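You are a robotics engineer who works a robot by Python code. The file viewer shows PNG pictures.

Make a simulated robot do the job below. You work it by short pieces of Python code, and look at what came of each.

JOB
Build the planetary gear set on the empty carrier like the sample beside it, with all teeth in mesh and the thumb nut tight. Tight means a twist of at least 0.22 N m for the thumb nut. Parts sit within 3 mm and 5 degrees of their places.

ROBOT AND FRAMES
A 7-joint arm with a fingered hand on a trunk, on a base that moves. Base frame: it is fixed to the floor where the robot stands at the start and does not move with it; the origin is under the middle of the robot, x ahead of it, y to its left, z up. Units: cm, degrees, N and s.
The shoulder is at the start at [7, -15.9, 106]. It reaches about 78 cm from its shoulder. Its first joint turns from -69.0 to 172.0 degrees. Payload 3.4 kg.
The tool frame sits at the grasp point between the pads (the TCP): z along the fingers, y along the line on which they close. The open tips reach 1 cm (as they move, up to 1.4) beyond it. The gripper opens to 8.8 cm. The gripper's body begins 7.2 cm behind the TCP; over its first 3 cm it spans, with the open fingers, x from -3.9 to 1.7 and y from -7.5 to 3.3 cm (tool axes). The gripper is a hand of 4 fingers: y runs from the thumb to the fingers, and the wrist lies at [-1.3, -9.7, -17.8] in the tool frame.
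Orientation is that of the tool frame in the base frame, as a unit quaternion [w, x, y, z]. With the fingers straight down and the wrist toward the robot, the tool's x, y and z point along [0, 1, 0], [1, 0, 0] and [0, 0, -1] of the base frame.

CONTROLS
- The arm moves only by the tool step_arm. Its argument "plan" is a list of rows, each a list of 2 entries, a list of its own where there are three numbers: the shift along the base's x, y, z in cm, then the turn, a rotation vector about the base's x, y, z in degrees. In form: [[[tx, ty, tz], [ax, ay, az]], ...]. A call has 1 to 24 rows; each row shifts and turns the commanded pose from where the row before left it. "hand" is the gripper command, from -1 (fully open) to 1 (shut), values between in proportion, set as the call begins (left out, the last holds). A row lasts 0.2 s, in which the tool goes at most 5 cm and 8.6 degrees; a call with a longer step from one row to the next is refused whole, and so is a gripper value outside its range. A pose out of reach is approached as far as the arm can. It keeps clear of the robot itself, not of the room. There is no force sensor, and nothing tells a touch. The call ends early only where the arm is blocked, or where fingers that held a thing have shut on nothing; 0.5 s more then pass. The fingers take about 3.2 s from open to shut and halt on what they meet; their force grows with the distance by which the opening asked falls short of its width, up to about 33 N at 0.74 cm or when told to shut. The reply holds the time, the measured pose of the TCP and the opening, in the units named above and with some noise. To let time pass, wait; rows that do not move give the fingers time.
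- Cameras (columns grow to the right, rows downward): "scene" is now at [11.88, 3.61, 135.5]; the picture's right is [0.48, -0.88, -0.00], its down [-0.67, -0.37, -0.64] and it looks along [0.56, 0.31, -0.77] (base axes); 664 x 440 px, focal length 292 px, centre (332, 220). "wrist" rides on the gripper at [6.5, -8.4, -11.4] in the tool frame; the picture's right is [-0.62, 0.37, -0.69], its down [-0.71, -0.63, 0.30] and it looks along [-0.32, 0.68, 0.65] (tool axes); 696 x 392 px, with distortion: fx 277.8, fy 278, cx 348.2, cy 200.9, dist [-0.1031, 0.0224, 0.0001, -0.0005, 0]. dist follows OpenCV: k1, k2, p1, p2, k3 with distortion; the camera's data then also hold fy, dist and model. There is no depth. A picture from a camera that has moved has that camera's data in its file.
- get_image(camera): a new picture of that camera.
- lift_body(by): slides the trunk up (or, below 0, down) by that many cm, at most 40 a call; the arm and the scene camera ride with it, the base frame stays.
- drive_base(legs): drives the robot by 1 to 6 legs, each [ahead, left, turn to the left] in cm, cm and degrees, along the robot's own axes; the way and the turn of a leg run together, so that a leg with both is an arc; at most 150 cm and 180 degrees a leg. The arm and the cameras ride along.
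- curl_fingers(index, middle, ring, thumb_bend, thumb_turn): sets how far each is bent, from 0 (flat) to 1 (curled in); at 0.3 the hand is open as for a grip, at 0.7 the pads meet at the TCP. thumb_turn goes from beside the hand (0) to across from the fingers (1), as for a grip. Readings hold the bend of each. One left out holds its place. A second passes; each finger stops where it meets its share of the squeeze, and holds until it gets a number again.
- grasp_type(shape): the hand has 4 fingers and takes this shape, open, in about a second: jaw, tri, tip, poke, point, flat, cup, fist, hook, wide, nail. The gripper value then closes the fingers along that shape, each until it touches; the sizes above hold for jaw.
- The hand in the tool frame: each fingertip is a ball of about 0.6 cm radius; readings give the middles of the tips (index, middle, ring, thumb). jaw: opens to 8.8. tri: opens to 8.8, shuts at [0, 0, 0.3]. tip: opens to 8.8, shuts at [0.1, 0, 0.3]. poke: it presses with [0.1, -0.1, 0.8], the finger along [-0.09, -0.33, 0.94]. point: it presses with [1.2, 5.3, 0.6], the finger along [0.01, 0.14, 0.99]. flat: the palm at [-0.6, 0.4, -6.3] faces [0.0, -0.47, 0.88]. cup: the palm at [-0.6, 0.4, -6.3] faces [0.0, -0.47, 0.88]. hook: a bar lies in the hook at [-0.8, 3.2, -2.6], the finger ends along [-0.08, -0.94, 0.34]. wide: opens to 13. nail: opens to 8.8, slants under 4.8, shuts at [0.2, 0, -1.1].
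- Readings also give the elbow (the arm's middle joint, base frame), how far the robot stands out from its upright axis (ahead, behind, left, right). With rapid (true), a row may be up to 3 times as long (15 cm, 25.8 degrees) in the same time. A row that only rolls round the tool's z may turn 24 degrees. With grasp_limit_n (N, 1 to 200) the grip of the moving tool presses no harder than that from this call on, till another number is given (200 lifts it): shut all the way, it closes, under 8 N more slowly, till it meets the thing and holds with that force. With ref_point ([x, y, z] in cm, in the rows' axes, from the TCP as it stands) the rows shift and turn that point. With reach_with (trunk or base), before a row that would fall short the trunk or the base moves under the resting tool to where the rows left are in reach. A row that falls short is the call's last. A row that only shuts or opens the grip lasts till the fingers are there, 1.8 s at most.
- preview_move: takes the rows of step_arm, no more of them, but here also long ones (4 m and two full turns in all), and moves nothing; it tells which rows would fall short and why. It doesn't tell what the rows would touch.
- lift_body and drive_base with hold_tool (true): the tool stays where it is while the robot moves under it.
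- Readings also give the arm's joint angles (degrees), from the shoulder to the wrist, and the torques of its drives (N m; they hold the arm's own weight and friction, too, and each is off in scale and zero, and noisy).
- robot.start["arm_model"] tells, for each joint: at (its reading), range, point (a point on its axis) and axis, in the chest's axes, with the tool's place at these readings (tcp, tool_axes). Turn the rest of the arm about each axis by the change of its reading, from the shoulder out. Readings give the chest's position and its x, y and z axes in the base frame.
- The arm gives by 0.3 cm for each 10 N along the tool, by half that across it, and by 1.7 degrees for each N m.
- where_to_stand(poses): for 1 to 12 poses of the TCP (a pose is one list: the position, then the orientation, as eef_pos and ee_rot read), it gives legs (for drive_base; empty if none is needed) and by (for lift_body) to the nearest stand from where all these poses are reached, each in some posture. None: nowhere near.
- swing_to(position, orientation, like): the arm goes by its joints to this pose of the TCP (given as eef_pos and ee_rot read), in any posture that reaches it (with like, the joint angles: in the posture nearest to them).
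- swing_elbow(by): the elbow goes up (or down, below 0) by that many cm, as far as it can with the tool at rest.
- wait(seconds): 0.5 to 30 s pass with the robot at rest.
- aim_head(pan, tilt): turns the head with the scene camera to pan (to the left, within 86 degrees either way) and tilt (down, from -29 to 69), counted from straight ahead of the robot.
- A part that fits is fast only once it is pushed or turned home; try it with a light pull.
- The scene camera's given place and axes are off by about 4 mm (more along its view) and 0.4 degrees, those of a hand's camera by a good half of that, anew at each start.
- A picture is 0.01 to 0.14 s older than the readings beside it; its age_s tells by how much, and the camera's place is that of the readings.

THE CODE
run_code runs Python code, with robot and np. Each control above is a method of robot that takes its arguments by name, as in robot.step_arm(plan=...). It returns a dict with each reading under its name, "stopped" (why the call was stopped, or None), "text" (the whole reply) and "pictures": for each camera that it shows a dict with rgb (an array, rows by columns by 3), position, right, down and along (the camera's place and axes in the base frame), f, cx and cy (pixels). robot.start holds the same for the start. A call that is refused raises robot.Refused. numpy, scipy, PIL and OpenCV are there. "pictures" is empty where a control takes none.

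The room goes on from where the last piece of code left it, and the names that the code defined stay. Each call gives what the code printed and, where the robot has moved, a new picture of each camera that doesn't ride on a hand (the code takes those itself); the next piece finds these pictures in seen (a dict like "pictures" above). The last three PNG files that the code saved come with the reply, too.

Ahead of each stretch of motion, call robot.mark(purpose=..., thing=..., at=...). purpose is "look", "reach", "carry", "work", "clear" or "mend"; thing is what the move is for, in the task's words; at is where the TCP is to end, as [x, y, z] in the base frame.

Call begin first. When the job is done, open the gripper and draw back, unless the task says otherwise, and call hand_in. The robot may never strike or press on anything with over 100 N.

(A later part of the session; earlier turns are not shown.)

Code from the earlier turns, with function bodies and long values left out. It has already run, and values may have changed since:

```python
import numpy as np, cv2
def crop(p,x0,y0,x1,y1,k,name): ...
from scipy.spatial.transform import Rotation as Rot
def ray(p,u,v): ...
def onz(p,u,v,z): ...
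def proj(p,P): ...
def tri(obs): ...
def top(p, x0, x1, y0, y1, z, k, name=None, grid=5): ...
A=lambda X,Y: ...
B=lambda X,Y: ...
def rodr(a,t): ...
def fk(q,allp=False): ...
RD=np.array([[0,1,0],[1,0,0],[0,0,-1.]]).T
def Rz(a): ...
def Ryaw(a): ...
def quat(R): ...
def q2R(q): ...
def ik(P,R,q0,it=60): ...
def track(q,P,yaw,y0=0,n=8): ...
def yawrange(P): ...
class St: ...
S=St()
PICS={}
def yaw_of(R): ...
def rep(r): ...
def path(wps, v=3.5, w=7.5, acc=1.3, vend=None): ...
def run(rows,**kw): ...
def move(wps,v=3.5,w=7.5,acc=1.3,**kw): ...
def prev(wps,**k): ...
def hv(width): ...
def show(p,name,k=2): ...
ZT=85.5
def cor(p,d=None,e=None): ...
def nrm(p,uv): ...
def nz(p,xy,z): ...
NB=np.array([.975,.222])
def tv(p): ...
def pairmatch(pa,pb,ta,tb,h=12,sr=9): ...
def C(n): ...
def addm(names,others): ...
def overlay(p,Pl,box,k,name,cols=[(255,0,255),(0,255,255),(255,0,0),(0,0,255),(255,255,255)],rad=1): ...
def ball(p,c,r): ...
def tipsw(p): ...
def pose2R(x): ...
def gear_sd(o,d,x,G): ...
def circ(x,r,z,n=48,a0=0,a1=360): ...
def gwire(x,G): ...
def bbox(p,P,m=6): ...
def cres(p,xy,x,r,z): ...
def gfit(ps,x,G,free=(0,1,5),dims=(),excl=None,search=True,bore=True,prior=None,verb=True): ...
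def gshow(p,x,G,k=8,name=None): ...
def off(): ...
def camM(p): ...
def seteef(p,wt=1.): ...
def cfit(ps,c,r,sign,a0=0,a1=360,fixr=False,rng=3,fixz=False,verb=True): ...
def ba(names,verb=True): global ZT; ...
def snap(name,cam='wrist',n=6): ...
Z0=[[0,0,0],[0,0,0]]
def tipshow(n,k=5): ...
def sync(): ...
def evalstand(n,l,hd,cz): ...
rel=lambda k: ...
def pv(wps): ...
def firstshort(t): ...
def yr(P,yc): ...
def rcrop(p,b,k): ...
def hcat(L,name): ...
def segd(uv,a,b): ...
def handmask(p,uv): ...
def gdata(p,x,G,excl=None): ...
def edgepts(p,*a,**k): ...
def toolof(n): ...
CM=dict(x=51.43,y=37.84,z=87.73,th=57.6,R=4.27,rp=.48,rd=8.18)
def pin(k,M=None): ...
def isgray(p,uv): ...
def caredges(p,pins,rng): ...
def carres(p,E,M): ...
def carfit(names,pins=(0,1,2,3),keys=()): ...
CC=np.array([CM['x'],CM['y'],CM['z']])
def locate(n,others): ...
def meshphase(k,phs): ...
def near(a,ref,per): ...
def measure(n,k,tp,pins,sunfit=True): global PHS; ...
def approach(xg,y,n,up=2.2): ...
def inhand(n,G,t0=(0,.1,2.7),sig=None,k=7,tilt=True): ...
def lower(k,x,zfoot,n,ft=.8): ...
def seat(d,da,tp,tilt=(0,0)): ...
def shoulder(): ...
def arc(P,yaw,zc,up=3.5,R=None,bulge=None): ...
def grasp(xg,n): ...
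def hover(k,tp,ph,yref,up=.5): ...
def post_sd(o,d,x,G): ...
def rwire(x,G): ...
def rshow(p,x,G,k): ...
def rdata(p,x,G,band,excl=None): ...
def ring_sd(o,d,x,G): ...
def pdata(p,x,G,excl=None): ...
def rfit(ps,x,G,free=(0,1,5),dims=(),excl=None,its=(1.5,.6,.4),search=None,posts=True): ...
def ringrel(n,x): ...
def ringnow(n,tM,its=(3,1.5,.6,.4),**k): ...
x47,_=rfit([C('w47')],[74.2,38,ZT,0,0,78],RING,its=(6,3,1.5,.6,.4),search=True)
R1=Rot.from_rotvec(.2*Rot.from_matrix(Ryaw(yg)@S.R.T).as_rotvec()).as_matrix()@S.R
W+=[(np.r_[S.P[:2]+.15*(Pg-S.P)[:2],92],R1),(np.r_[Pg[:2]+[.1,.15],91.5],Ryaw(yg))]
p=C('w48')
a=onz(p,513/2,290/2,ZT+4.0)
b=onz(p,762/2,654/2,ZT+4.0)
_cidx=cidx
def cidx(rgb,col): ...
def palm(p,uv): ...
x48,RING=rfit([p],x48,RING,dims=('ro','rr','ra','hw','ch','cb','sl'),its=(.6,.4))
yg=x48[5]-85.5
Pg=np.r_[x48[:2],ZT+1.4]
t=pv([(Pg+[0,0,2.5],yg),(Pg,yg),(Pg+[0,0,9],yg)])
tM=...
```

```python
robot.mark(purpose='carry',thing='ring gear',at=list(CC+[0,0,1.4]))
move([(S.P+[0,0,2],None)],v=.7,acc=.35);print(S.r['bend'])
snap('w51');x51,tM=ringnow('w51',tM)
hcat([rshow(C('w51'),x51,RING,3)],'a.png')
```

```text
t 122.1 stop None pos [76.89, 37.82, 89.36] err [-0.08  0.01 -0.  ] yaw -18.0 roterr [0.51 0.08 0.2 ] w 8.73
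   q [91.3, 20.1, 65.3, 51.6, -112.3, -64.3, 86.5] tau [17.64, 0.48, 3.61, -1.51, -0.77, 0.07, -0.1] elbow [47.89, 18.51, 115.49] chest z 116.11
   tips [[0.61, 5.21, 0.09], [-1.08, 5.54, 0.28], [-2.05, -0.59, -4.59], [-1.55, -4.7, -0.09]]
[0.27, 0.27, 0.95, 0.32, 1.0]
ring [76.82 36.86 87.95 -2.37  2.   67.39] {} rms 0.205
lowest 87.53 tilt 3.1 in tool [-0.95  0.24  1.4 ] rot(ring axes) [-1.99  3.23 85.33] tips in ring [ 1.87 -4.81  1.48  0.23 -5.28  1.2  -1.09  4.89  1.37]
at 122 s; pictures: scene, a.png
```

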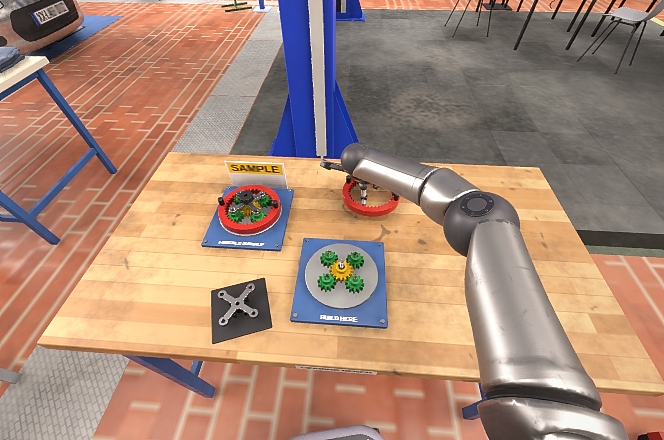

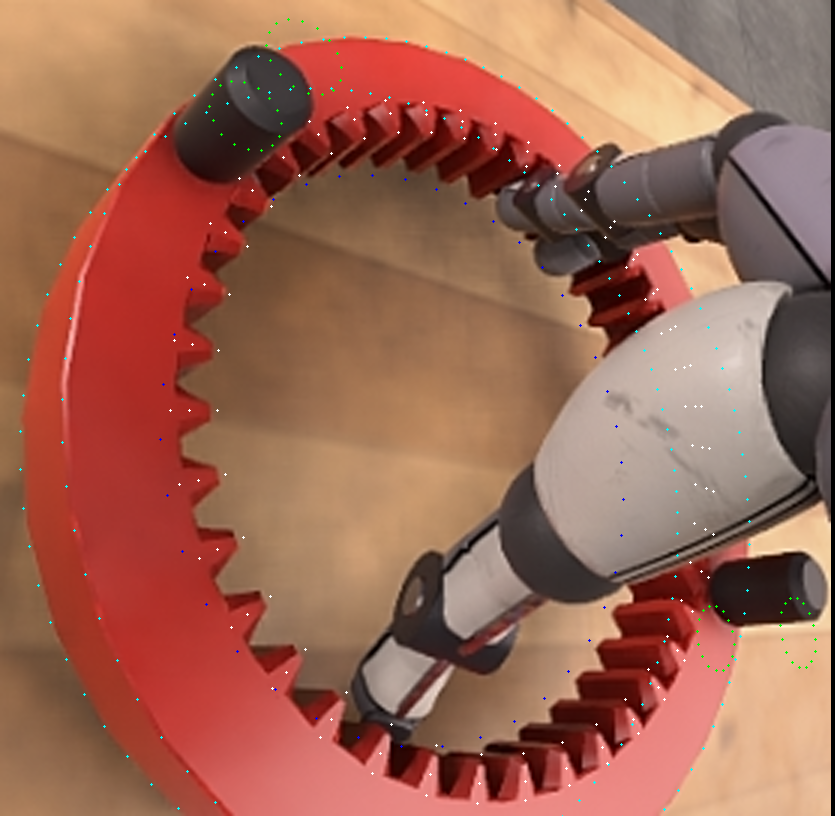

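```python
tM=(tM[0],tM[1]@Rz(9));x51,tM=ringnow('w51',tM,its=(1,.6,.4))
PHP=10.1;YR=near(CM['th']+4.5+(PHP-CM['th'])*.3,102,9);print(YR)
def ringpose(c,yaw,tM): R=Rz(yaw)@tM[1].T;return np.array(c)-R@tM[0],R
P,R=ringpose([73.5,37.2,89.0],YR,tM)
print(pv([(P,R),ringpose([70,37.4,94],YR,tM),ringpose(CC+[0,0,6],YR,tM),ringpose(CC,YR,tM)]))
move([(P,R)],v=1.5,w=5,acc=.5)
snap('w52');x52,tM=ringnow('w52',tM)
hcat([rshow(C('w52'),x52,RING,3)],'a.png')
```

```text
ring [76.79 36.88 87.98 -1.71  2.04 76.  ] {} rms 0.111
lowest 87.62 tilt 2.7 in tool [-0.94  0.2   1.37] rot(ring axes) [-1.11  3.12 93.94] tips in ring [ 1.14 -5.07  1.46 -0.56 -5.29  1.19 -0.34  4.97  1.33]
101.99950044756017
every row is in reach
t 124.3 stop None pos [72.96, 37.72, 90.61] err [-0.19 -0.31  0.2 ] yaw 8.1 roterr [0.13 0.01 0.08] w 9.74
   q [96.2, 35.8, 65.0, 77.4, -118.4, -51.5, 75.9] tau [13.56, -0.13, 4.77, -0.71, -0.21, 0.2, -0.17] elbow [48.26, 10.77, 117.43] chest z 115.99
   tips [[0.52, 5.68, -0.1], [-0.85, 5.97, 0.16], [-2.05, -0.59, -4.59], [-0.93, -5.37, -0.11]]
ring [ 72.87  37.55  86.09   0.65   0.34 102.49] {} rms 0.221
lowest 85.99 tilt 0.7 in tool [-0.38 -0.2   4.5 ] rot(ring axes) [-0.47  2.86 94.35] tips in ring [ 0.28 -5.8   4.78 -1.1  -5.99  4.47 -0.32  5.32  4.46]
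at 124 s; pictures: scene, a.png
```

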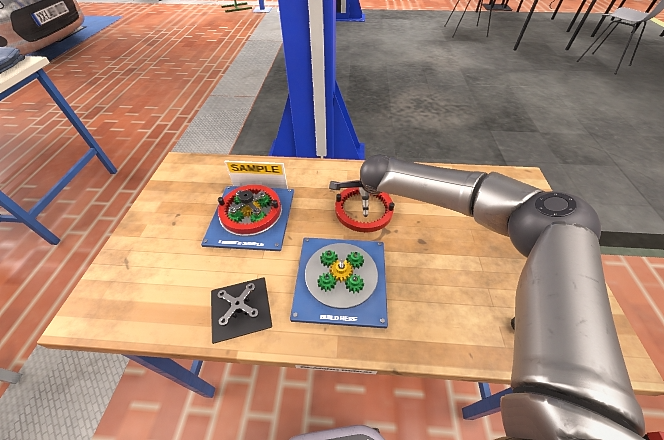

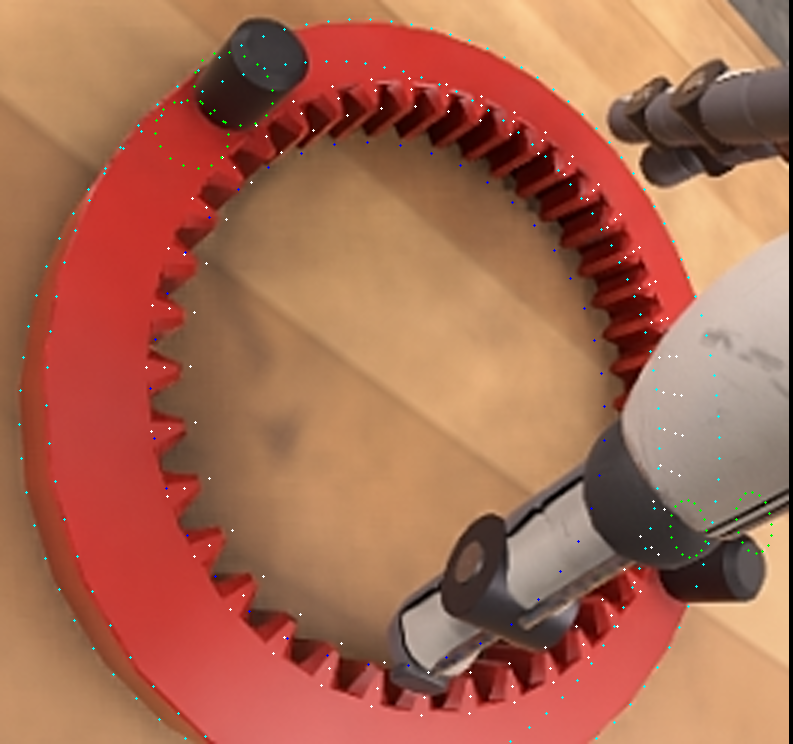

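```python
x52,_=rfit([C('w52')],[72.87,37.55,ZT,0,0,93.5],RING)
yg=x52[5]-84.3;Pg=np.r_[x52[:2],ZT]-Ryaw(yg)@[-.45,.1,1.25]
robot.mark(purpose='mend',thing='ring gear',at=list(Pg))
rep(robot.grasp_type(shape='wide'));print(S.r['bend'])
o=.9*off();move([(Pg+[0,0,2.3]-o,yg)],v=.5,w=2,acc=.3,hand=1-2*7.7/13)
snap('w53');show(PICS['w53'],'a.png')
```

```text
ring [72.94 37.55 85.94  0.    0.   93.75] {} rms 0.150
t 125.2 stop None pos [72.94, 37.72, 90.59] err [-0.21 -0.31  0.18] yaw 8.1 roterr [0.12 0.18 0.09] w 12.94
   q [96.2, 35.8, 65.0, 77.4, -118.4, -51.5, 75.9] tau [13.51, -0.31, 4.8, -0.89, -0.33, 0.21, -0.13] elbow [48.26, 10.77, 117.43] chest z 115.99
   tips [[0.51, 7.08, -1.1], [-0.85, 7.05, -1.09], [-2.31, 6.34, -0.91], [-0.22, -7.13, -1.14]]
[0.13, 0.16, 0.2, 0.0, 0.92]
t 126.6 stop None pos [72.75, 38.02, 89.45] err [-0.2  -0.24  0.12] yaw 9.5 roterr [0.47 0.2  0.05] w 7.9
   q [95.4, 33.7, 64.2, 75.2, -117.1, -51.8, 73.4] tau [13.08, -0.63, 4.57, -1.26, -0.23, 0.21, -0.19] elbow [48.43, 12.0, 117.09] chest z 115.99
   tips [[0.49, 4.5, 0.33], [-0.91, 4.52, 0.33], [-2.3, 4.4, 0.05], [0.11, -4.75, 0.18]]
at 127 s; pictures: scene, a.png
```

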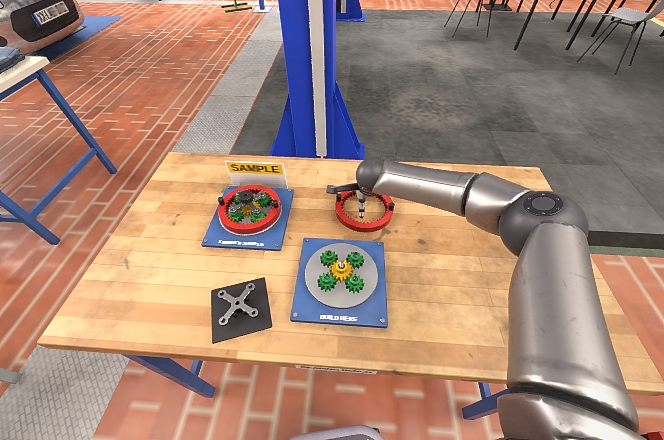

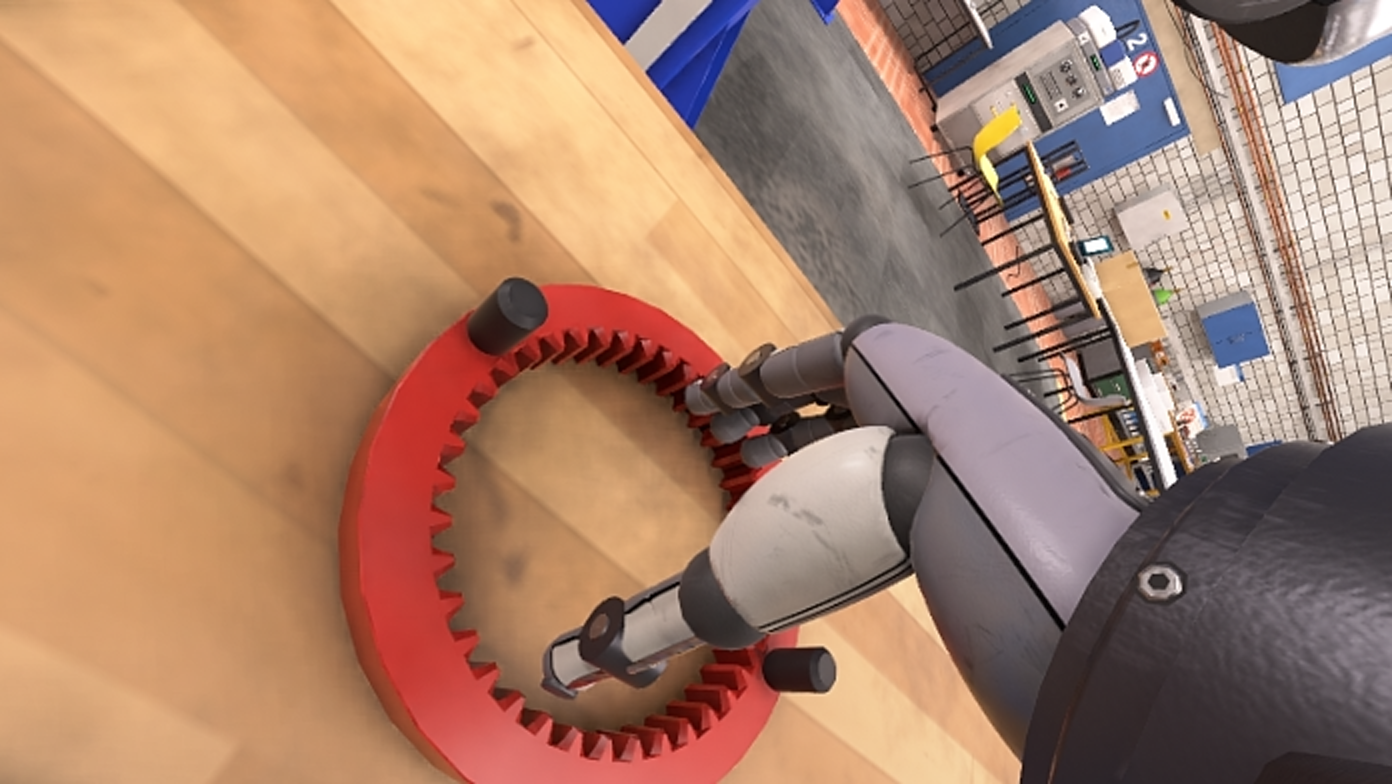

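```python
x53,_=rfit([C('w53')],x52,RING,its=(.6,.4))
Pg=np.r_[x53[:2],ZT]-Ryaw(yg)@[-.45,-.02,1.2]
move([(Pg-.8*off(),yg)],v=1.1,acc=.6)
run([Z0],hand=-1);print(S.r['bend'])
snap('w54');x54,_=rfit([C('w54')],x53,RING,free=range(6),its=(3,1.5,.6,.4));tM=ringrel('w54',x54)
print(((tipsw(PICS['w54'])-x54[:3])@pose2R(x54)))
hcat([rshow(C('w54'),x54,RING,3)],'a.png')
```

```text
ring [72.92 37.57 85.94  0.    0.   93.71] {} rms 0.107
t 127.8 stop None pos [72.8, 37.92, 87.12] err [-0.23 -0.29  0.07] yaw 9.5 roterr [0.47 0.2  0.05] w 7.91
   q [93.2, 32.7, 63.0, 73.5, -118.6, -49.5, 75.1] tau [13.09, -0.61, 4.38, -1.14, -0.33, 0.25, -0.09] elbow [48.64, 12.35, 116.24] chest z 115.99
   tips [[0.49, 4.5, 0.33], [-0.91, 4.52, 0.33], [-2.3, 4.4, 0.05], [0.0, -4.47, 0.3]]
t 129.5 stop None pos [72.84, 37.93, 87.09] err [-0.19 -0.28  0.04] yaw 9.5 roterr [0.47 0.2  0.05] w 13.01
   q [93.0, 32.9, 63.8, 73.5, -118.8, -49.9, 74.7] tau [13.43, 0.27, 4.83, -0.48, -0.21, 0.08, -0.17] elbow [48.47, 12.02, 115.86] chest z 115.74
   tips [[0.5, 7.08, -1.28], [-0.87, 7.22, -1.17], [-2.33, 7.2, -1.49], [0.0, -7.09, -1.3]]
[0.12, 0.14, 0.11, 0.0, 1.0]
ring [70.91 36.46 85.9   0.08 -0.   74.64] {} rms 0.250
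lowest 85.89 tilt 0.1 in tool [-1.14 -2.15  1.19] rot(ring axes) [-0.45  0.12 65.14] tips in ring [ 5.35 -7.7   2.45  4.17 -8.4   2.33 -1.06  4.95  2.51]
[[ 5.35 -7.7   2.45]
 [ 4.17 -8.4   2.33]
 [ 2.83 -9.    2.64]
 [-1.06  4.95  2.51]]
at 129 s; pictures: scene, a.png
```

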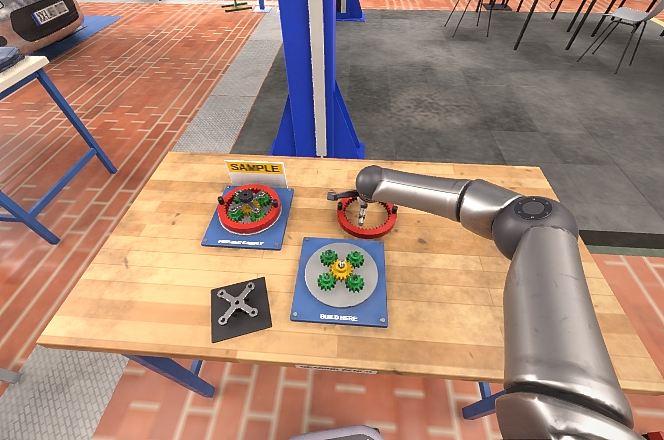

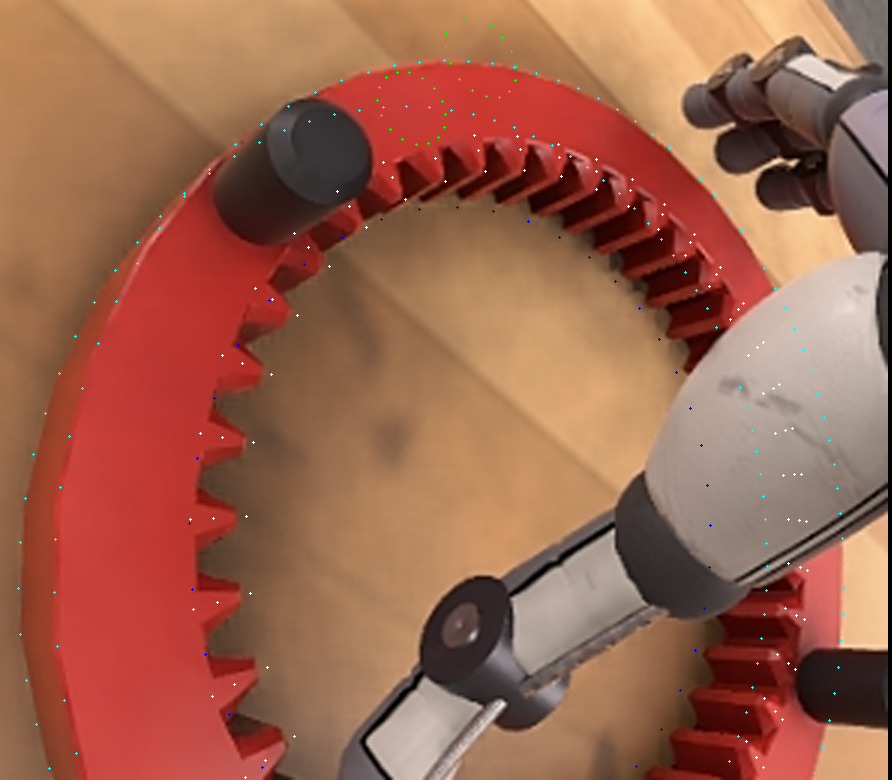

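```python
x54,_=rfit([C('w54')],[70.91,36.46,ZT,0,0,92.6],RING,its=(1,.6,.4))
def toolpt(n,u,v,xp):
    p=C(n);P,R=toolof(n);o,d=ray(p,u,v);o=R.T@(o-P);d=R.T@d;return o+d*(xp-o[0])/d[0]
for n,pts in [('w42',[('iDIP',1197-754,145,1.3),('iPIP',1335-754,40,1.35),('tIP',1104-754,470,.8),('tMCP',1290-754,545,0)]),('w41',[('iDIP',480,80,1.3),('iPIP',612,5,1.35),('tIP',318,562,.65),('tMCP',530,595,0)])]:
    for k,X,Y,xp in pts:print(n,k,toolpt(n,250+X/5,180+Y/5,xp))
hcat([cv2.resize(PICS[n]['rgb'][b[1]:b[3],b[0]:b[2]],None,fx=k,fy=k,interpolation=cv2.INTER_CUBIC) for n,b,k in [('s34',(555,270,664,365),7),('s22',(570,355,664,440),7)]],'a.png')
show(PICS['w42'],'b.png')
```

```text
ring [70.91 36.48 85.94  0.    0.   93.06] {} rms 0.278
w42 iDIP [ 1.3   2.15 -0.45]
w42 iPIP [ 1.35  3.13 -2.25]
w42 tIP [ 0.8 -2.3 -1.3]
w42 tMCP [ 0.   -2.77 -3.25]
w41 iDIP [ 1.3   3.41 -0.4 ]
w41 iPIP [ 1.35  3.66 -2.5 ]
w41 tIP [ 0.65 -3.21 -1.31]
w41 tMCP [ 0.   -3.27 -3.42]
at 129 s; pictures: a.png, b.png
```

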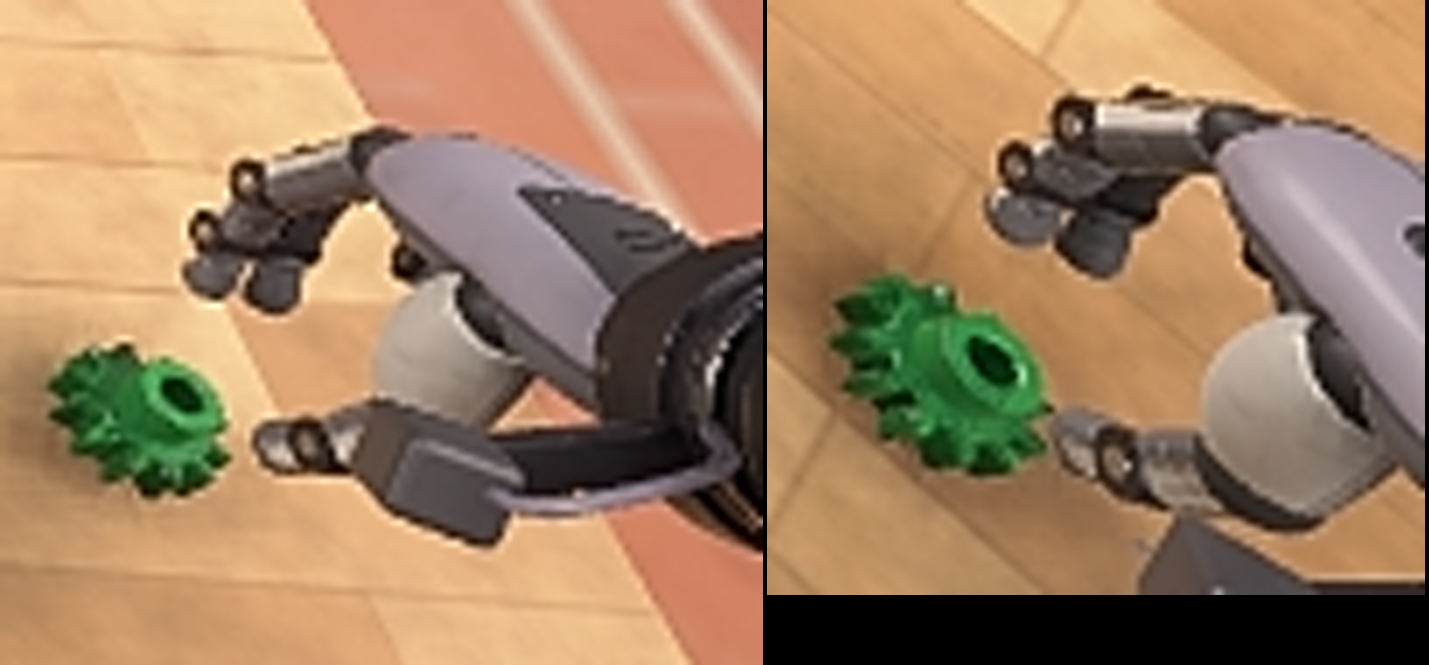

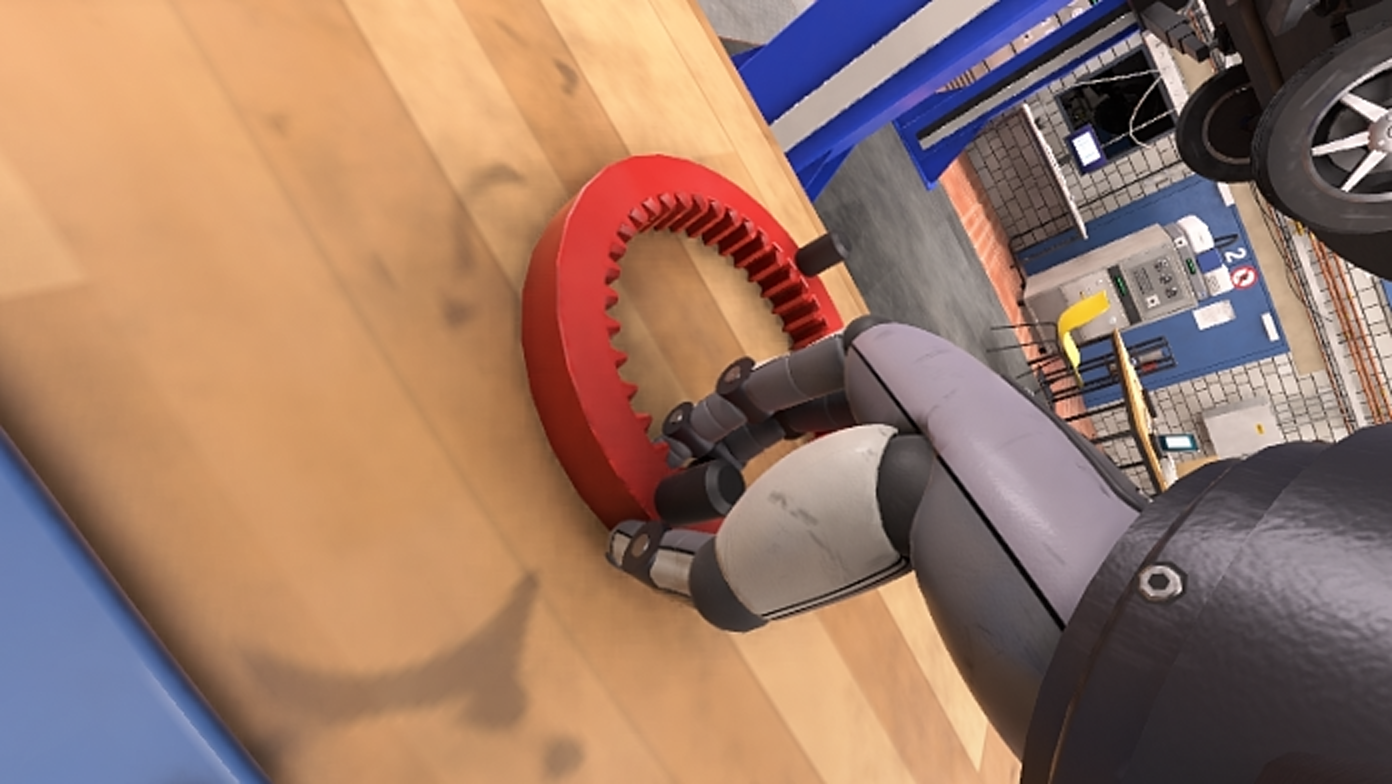

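```python
def Rp(yaw,pitch): return Rz(yaw)@Rot.from_euler('y',-pitch,degrees=True).as_matrix()@RD
def knobpose(c,yaw,pitch): return np.array(c)-7.43*Rz(yaw)[:,0]+[0,0,2.6],Rp(yaw,pitch)
Pk,Rk=knobpose(x54[:3],x54[5],36);print(Pk,Rk[:,2])
for st in(0,4,6):
    d=-st*np.r_[NB,0]
    W=[(S.P+[0,0,4.5],S.R),(Pk+[0,0,4]+d,Rk),(Pk+d,Rk),(Pk+[0,0,1]+d,Rp(93,48)),(Pk+[0,0,8]+d,Rp(93,48)),knobpose(CC+[0,0,6]+d,102,48),knobpose(CC+d,102,48)]
    print(st,pv(W))
```

```text
[71.31 29.06 88.54] [-0.03  0.59 -0.81]
0 every row is in reach
4 every row is in reach
6 every row is in reach
at 129 s; pictures: scene
```

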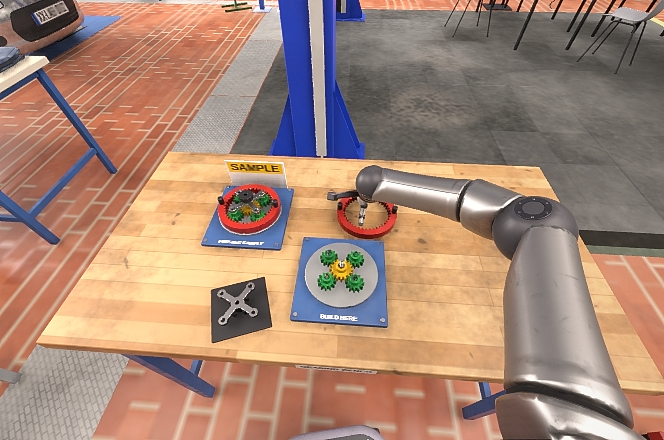

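```python
robot.mark(purpose='mend',thing='ring gear',at=list(Pk))
move([(S.P+[.2,0,5.5],None)],v=2.5,acc=1)
S.r=robot.grasp_type(shape='tri')
move([(Pk+[0,0,3.5],Rk)],v=3,w=8,hand=hv(3.2))
snap('w55');snap('s55','scene');show(PICS['w55'],'a.png')
x55,_=rfit([C('w55')],x54,RING);rfit([C('w55')],x55,RING,free=range(6))
hcat([rshow(C('w55'),x55,RING,4),rshow(C('s55'),x55,RING,8)],'b.png')
```

```text
t 131.2 stop None pos [73.04, 38.06, 92.63] err [-0.19 -0.15  0.08] yaw 9.5 roterr [0.47 0.2  0.05] w 13.0
   q [99.5, 34.5, 64.4, 76.4, -113.4, -54.2, 70.7] tau [13.87, -0.69, 4.91, -1.38, -0.23, 0.24, -0.17] elbow [48.31, 11.28, 118.7] chest z 115.74
   tips [[0.5, 7.08, -1.28], [-0.98, 7.06, -1.08], [-2.32, 7.22, -1.43], [0.0, -7.09, -1.3]]
t 136.1 stop None pos [71.31, 28.95, 92.21] err [ 0.   -0.11  0.17] yaw 93.0 roterr [-0.12  0.42  0.09] w 3.34
   q [63.2, 48.3, 111.0, 44.2, -26.7, -71.7, -97.3] tau [12.35, 2.99, 3.36, 1.25, 0.59, -0.14, -0.17] elbow [45.53, 4.07, 107.62] chest z 116.04
   tips [[0.73, 2.16, 0.29], [-0.83, 2.26, 0.26], [-2.12, -0.53, -4.62], [0.0, -2.27, 0.21]]
ring [ 71.05  36.61  85.94   0.     0.   101.81] {} rms 0.270
ring [ 71.06  36.64  85.9   -0.23  -0.06 101.86] {} rms 0.277
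at 136 s; pictures: scene, a.png, b.png
```

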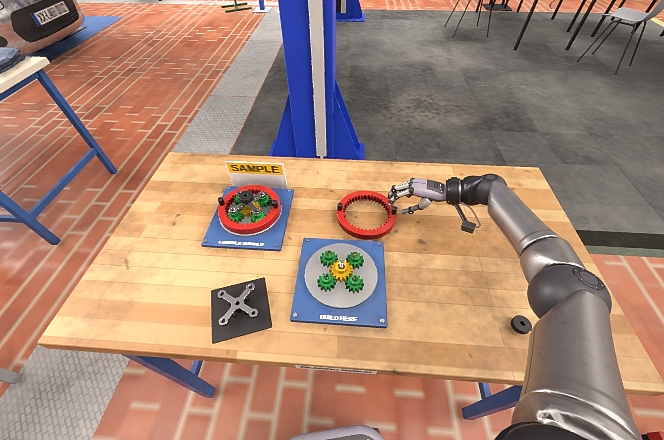

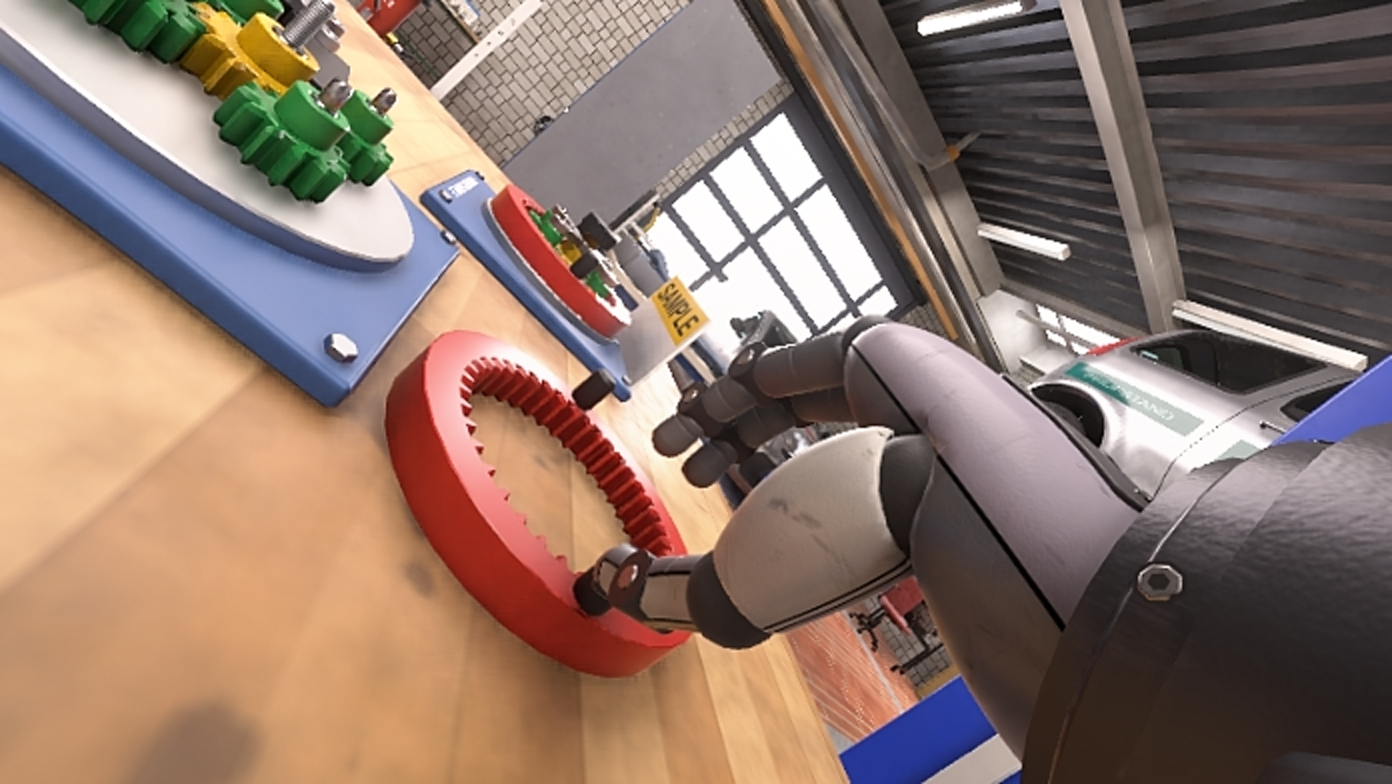

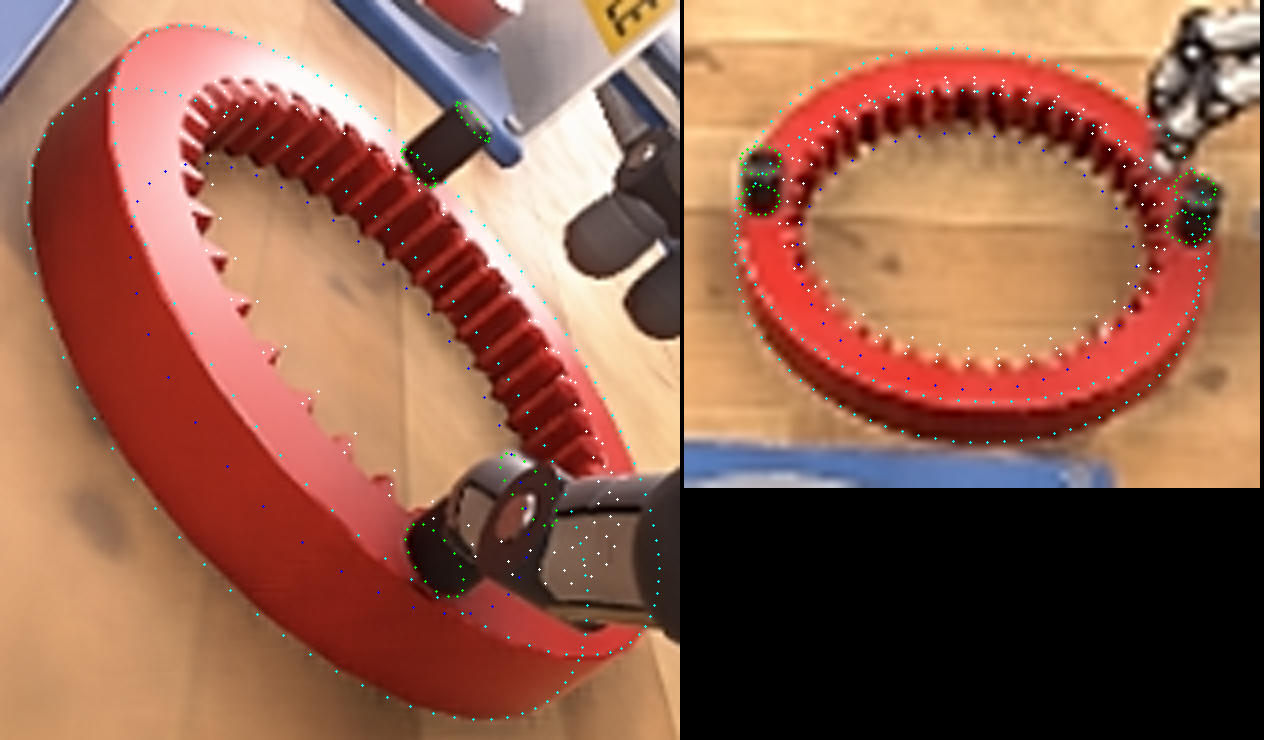

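```python
Pk,Rk=knobpose(x55[:3],x55[5],36);o=.8*off()
t=pv([(Pk+[0,0,2.6],Rk),(Pk,Rk),(Pk+[0,0,1],Rp(102,48))]);print(t)
if t.startswith('every'):
    move([(Pk+[0,0,2.7]-o,Rk),(Pk-o,Rk)],v=1.2,w=6,acc=.6)
    snap('w56');x56,_=rfit([C('w56')],x55,RING,free=(0,1,2,5));ringrel('w56',x56)
    run([Z0],hand=hv(1.3),grasp_limit_n=17);print(S.r['bend'])
    snap('w57');snap('s57','scene');x57,_=rfit([C('w57')],x56,RING,free=range(6));tM=ringrel('w57',x57)
    hcat([tipshow('w56'),tipshow('w57')],'a.png');crop(PICS['s57'],325,170,465,250,8,'b.png')
```

```text
would fall short: row 1, 2, 3 (row 1: the arm is stretched; short by 0.7 cm and 4.0 degrees; the last pose is in reach with the trunk moved by -20.0 cm; with reach_with the robot looks for a place from which the rows are in reach)
at 136 s; pictures: scene
```

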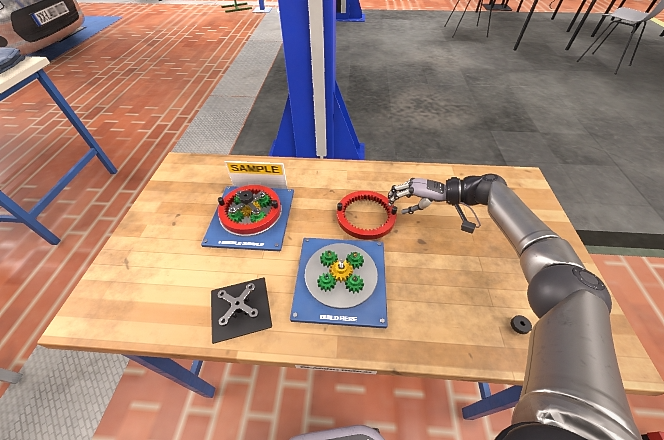

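```python
r=robot.drive_base(legs=[[6.5,0,0]],hold_tool=True);S.r=r;rep(r);sync();print(r['robot x, y, heading'])
t=pv([(Pk+[0,0,2.6],Rk),(Pk,Rk),(Pk+[0,0,1],Rp(102,48))]);print(t)
if t.startswith('every'):
    move([(Pk+[0,0,2.7],Rk),(Pk,Rk)],v=1.2,w=6,acc=.6)
    snap('w56');snap('s56','scene');x56,_=rfit([C('w56')],x55,RING,free=(0,1,2,5));ringrel('w56',x56)
    hcat([tipshow('w56'),rshow(C('w56'),x56,RING,4)],'a.png');crop(PICS['s56'],325,170,485,270,8,'b.png')
```

```text
t 138.1 stop None pos [71.25, 28.88, 91.94] err [-0.06 -0.18 -0.1 ] yaw 93.0 roterr [-0.12  0.53  0.13] w 3.34
   q [53.2, 65.1, 113.7, 71.5, -22.9, -61.1, -96.8] tau [9.81, 5.54, 4.7, 1.41, 0.67, 0.04, -0.21] elbow [47.5, -0.77, 108.7] chest z 116.01
   tips [[0.73, 2.16, 0.29], [-0.83, 2.26, 0.26], [-2.12, -0.53, -4.62], [0.0, -2.27, 0.21]]
[13.7, 27.83, 24.9]
every row is in reach
t 139.6 stop None pos [72.65, 29.38, 88.73] err [0.08 0.05 0.19] yaw 102.1 roterr [0.21 0.08 0.28] w 3.34
   q [57.5, 51.4, 111.1, 48.1, -25.8, -78.2, -104.3] tau [10.41, 3.77, 3.65, 1.0, 0.6, -0.15, -0.17] elbow [50.27, 5.41, 106.43] chest z 116.01
   tips [[0.73, 2.16, 0.29], [-0.83, 2.26, 0.26], [-2.12, -0.53, -4.62], [0.0, -2.27, 0.21]]
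ring [ 70.85  36.77  85.85   0.     0.   102.89] {} rms 0.331
lowest 85.85 tilt 0.0 in tool [0.21 4.43 6.81] rot(ring axes) [ 0.22 36.22  0.78] tips in ring [-5.68  0.6   3.92 -5.63 -0.96  4.   -9.31 -0.08  1.37]
at 140 s; pictures: scene, a.png, b.png
```

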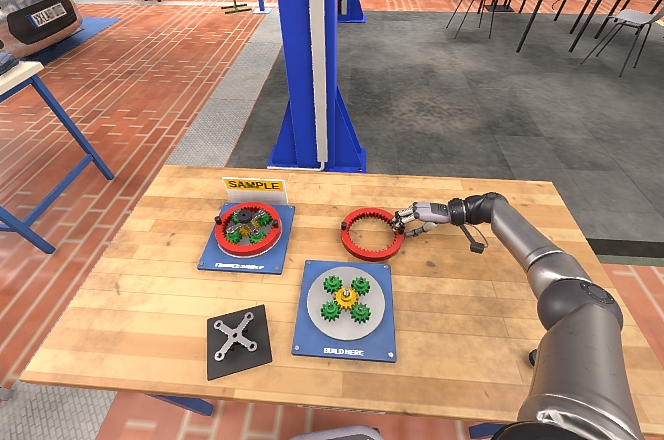

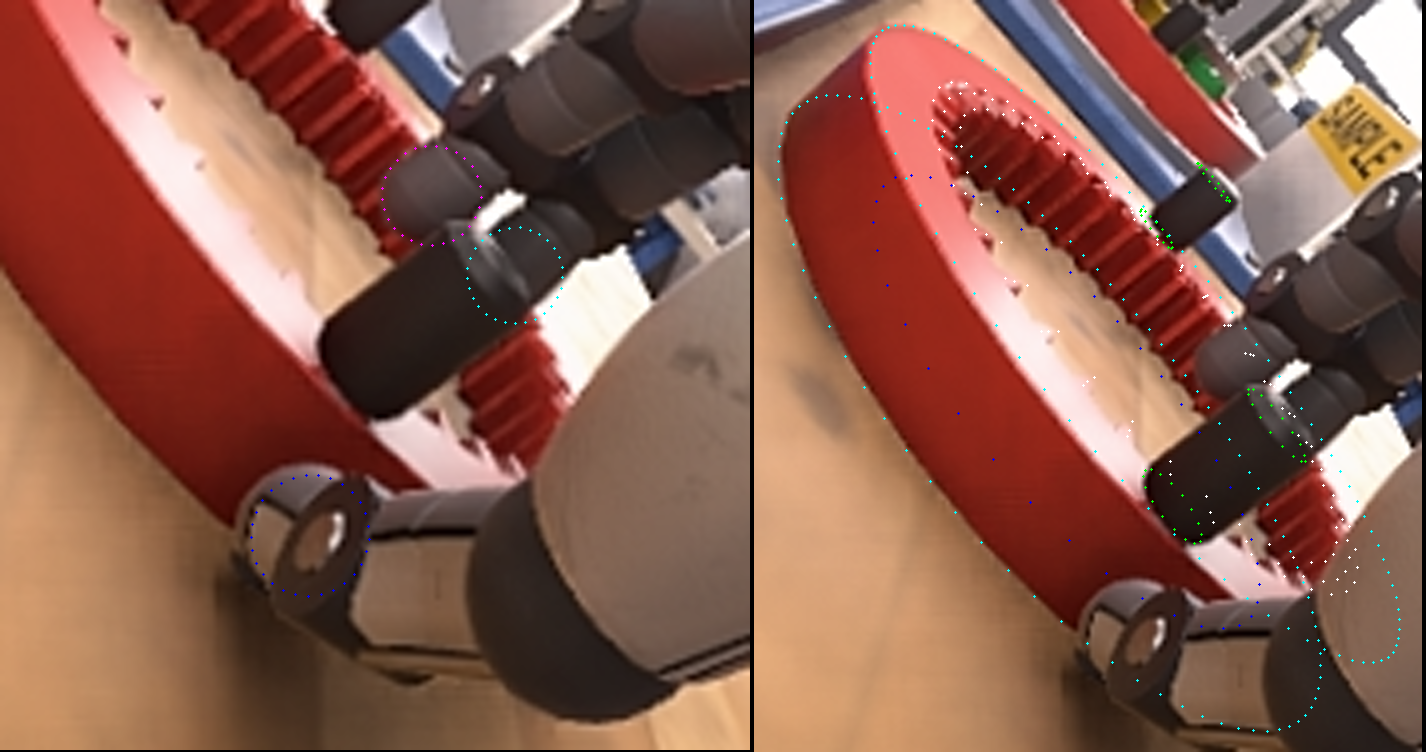

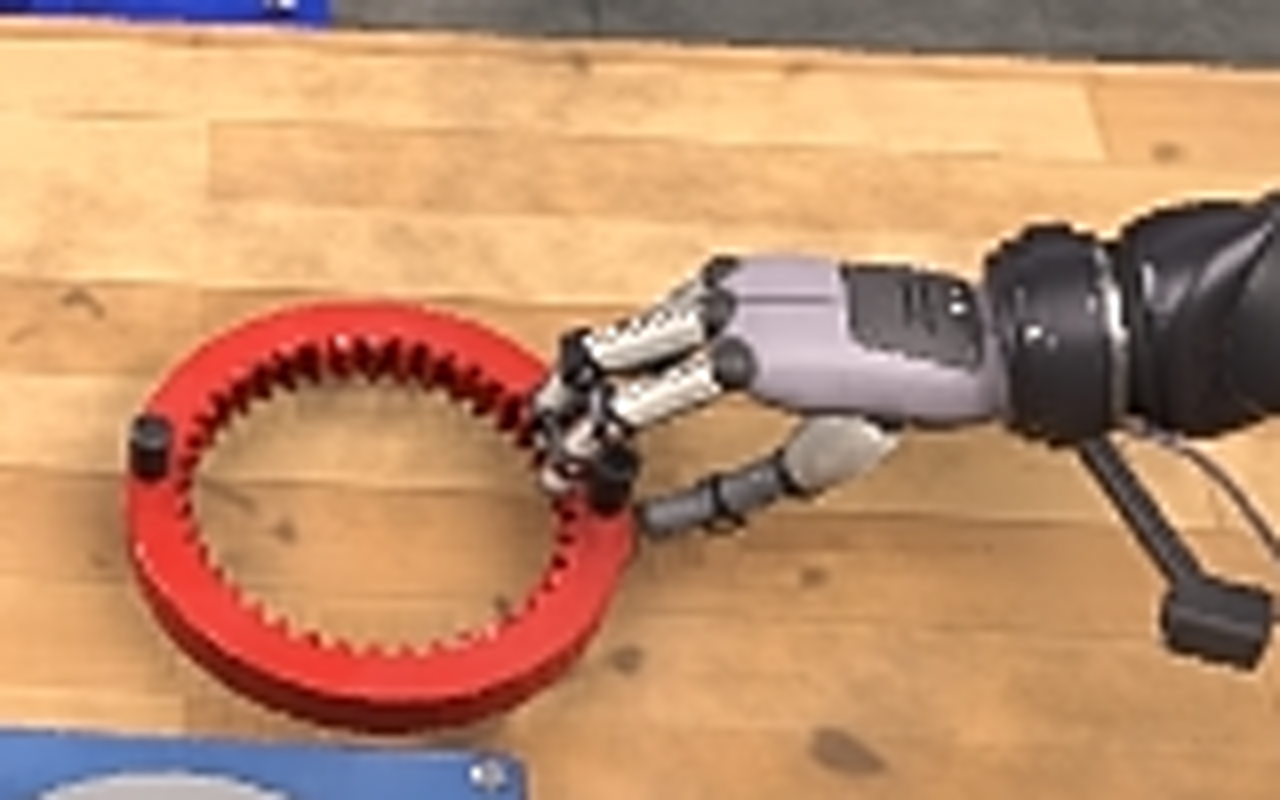

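```python
move([(S.P+Rz(102)@[.15,.13,-.52],None)],v=.35,acc=.35)
run([Z0],hand=hv(1.3),grasp_limit_n=17);print(S.r['bend'])
snap('w57');snap('s57','scene');x57,_=rfit([C('w57')],x56,RING,free=range(6));tM=ringrel('w57',x57)
hcat([tipshow('w57'),rshow(C('w57'),x57,RING,4)],'a.png');crop(PICS['s57'],325,170,485,270,8,'b.png')
```

```text
t 140.7 stop None pos [72.51, 29.31, 88.3] err [ 0.09 -0.14  0.28] yaw 102.1 roterr [ 0.11 -0.04  0.25] w 3.32
   q [57.0, 51.3, 110.9, 48.1, -25.6, -77.8, -104.9] tau [9.36, 3.51, 2.72, 1.32, 0.24, -0.01, -0.17] elbow [50.4, 5.22, 106.42] chest z 116.02
   tips [[0.73, 2.16, 0.29], [-0.83, 2.26, 0.26], [-2.12, -0.53, -4.62], [-0.08, -2.09, 0.2]]
t 142.2 stop None pos [72.36, 29.39, 88.15] err [-0.06 -0.06  0.13] yaw 102.1 roterr [ 0.11 -0.04  0.25] w 1.72
   q [56.9, 51.3, 110.9, 48.1, -25.6, -77.7, -105.0] tau [11.05, 3.94, 3.73, 1.57, 0.7, -0.03, -0.1] elbow [50.4, 5.22, 106.42] chest z 116.01
   tips [[0.75, 1.2, 0.28], [-0.79, 1.2, 0.33], [-2.08, -0.53, -5.0], [0.02, -1.51, 0.18]]
[0.65, 0.65, 0.98, 0.62, 1.0]
ring [70.35 38.11 85.42  1.11  1.01 99.67] {} rms 0.348
lowest 85.21 tilt 1.5 in tool [0.14 5.62 7.48] rot(ring axes) [ 0.07 34.81 -2.57] tips in ring [ -7.76   0.33   3.38  -7.66  -1.21   3.36 -10.    -0.51   1.93]
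at 142 s; pictures: scene, a.png, b.png
```

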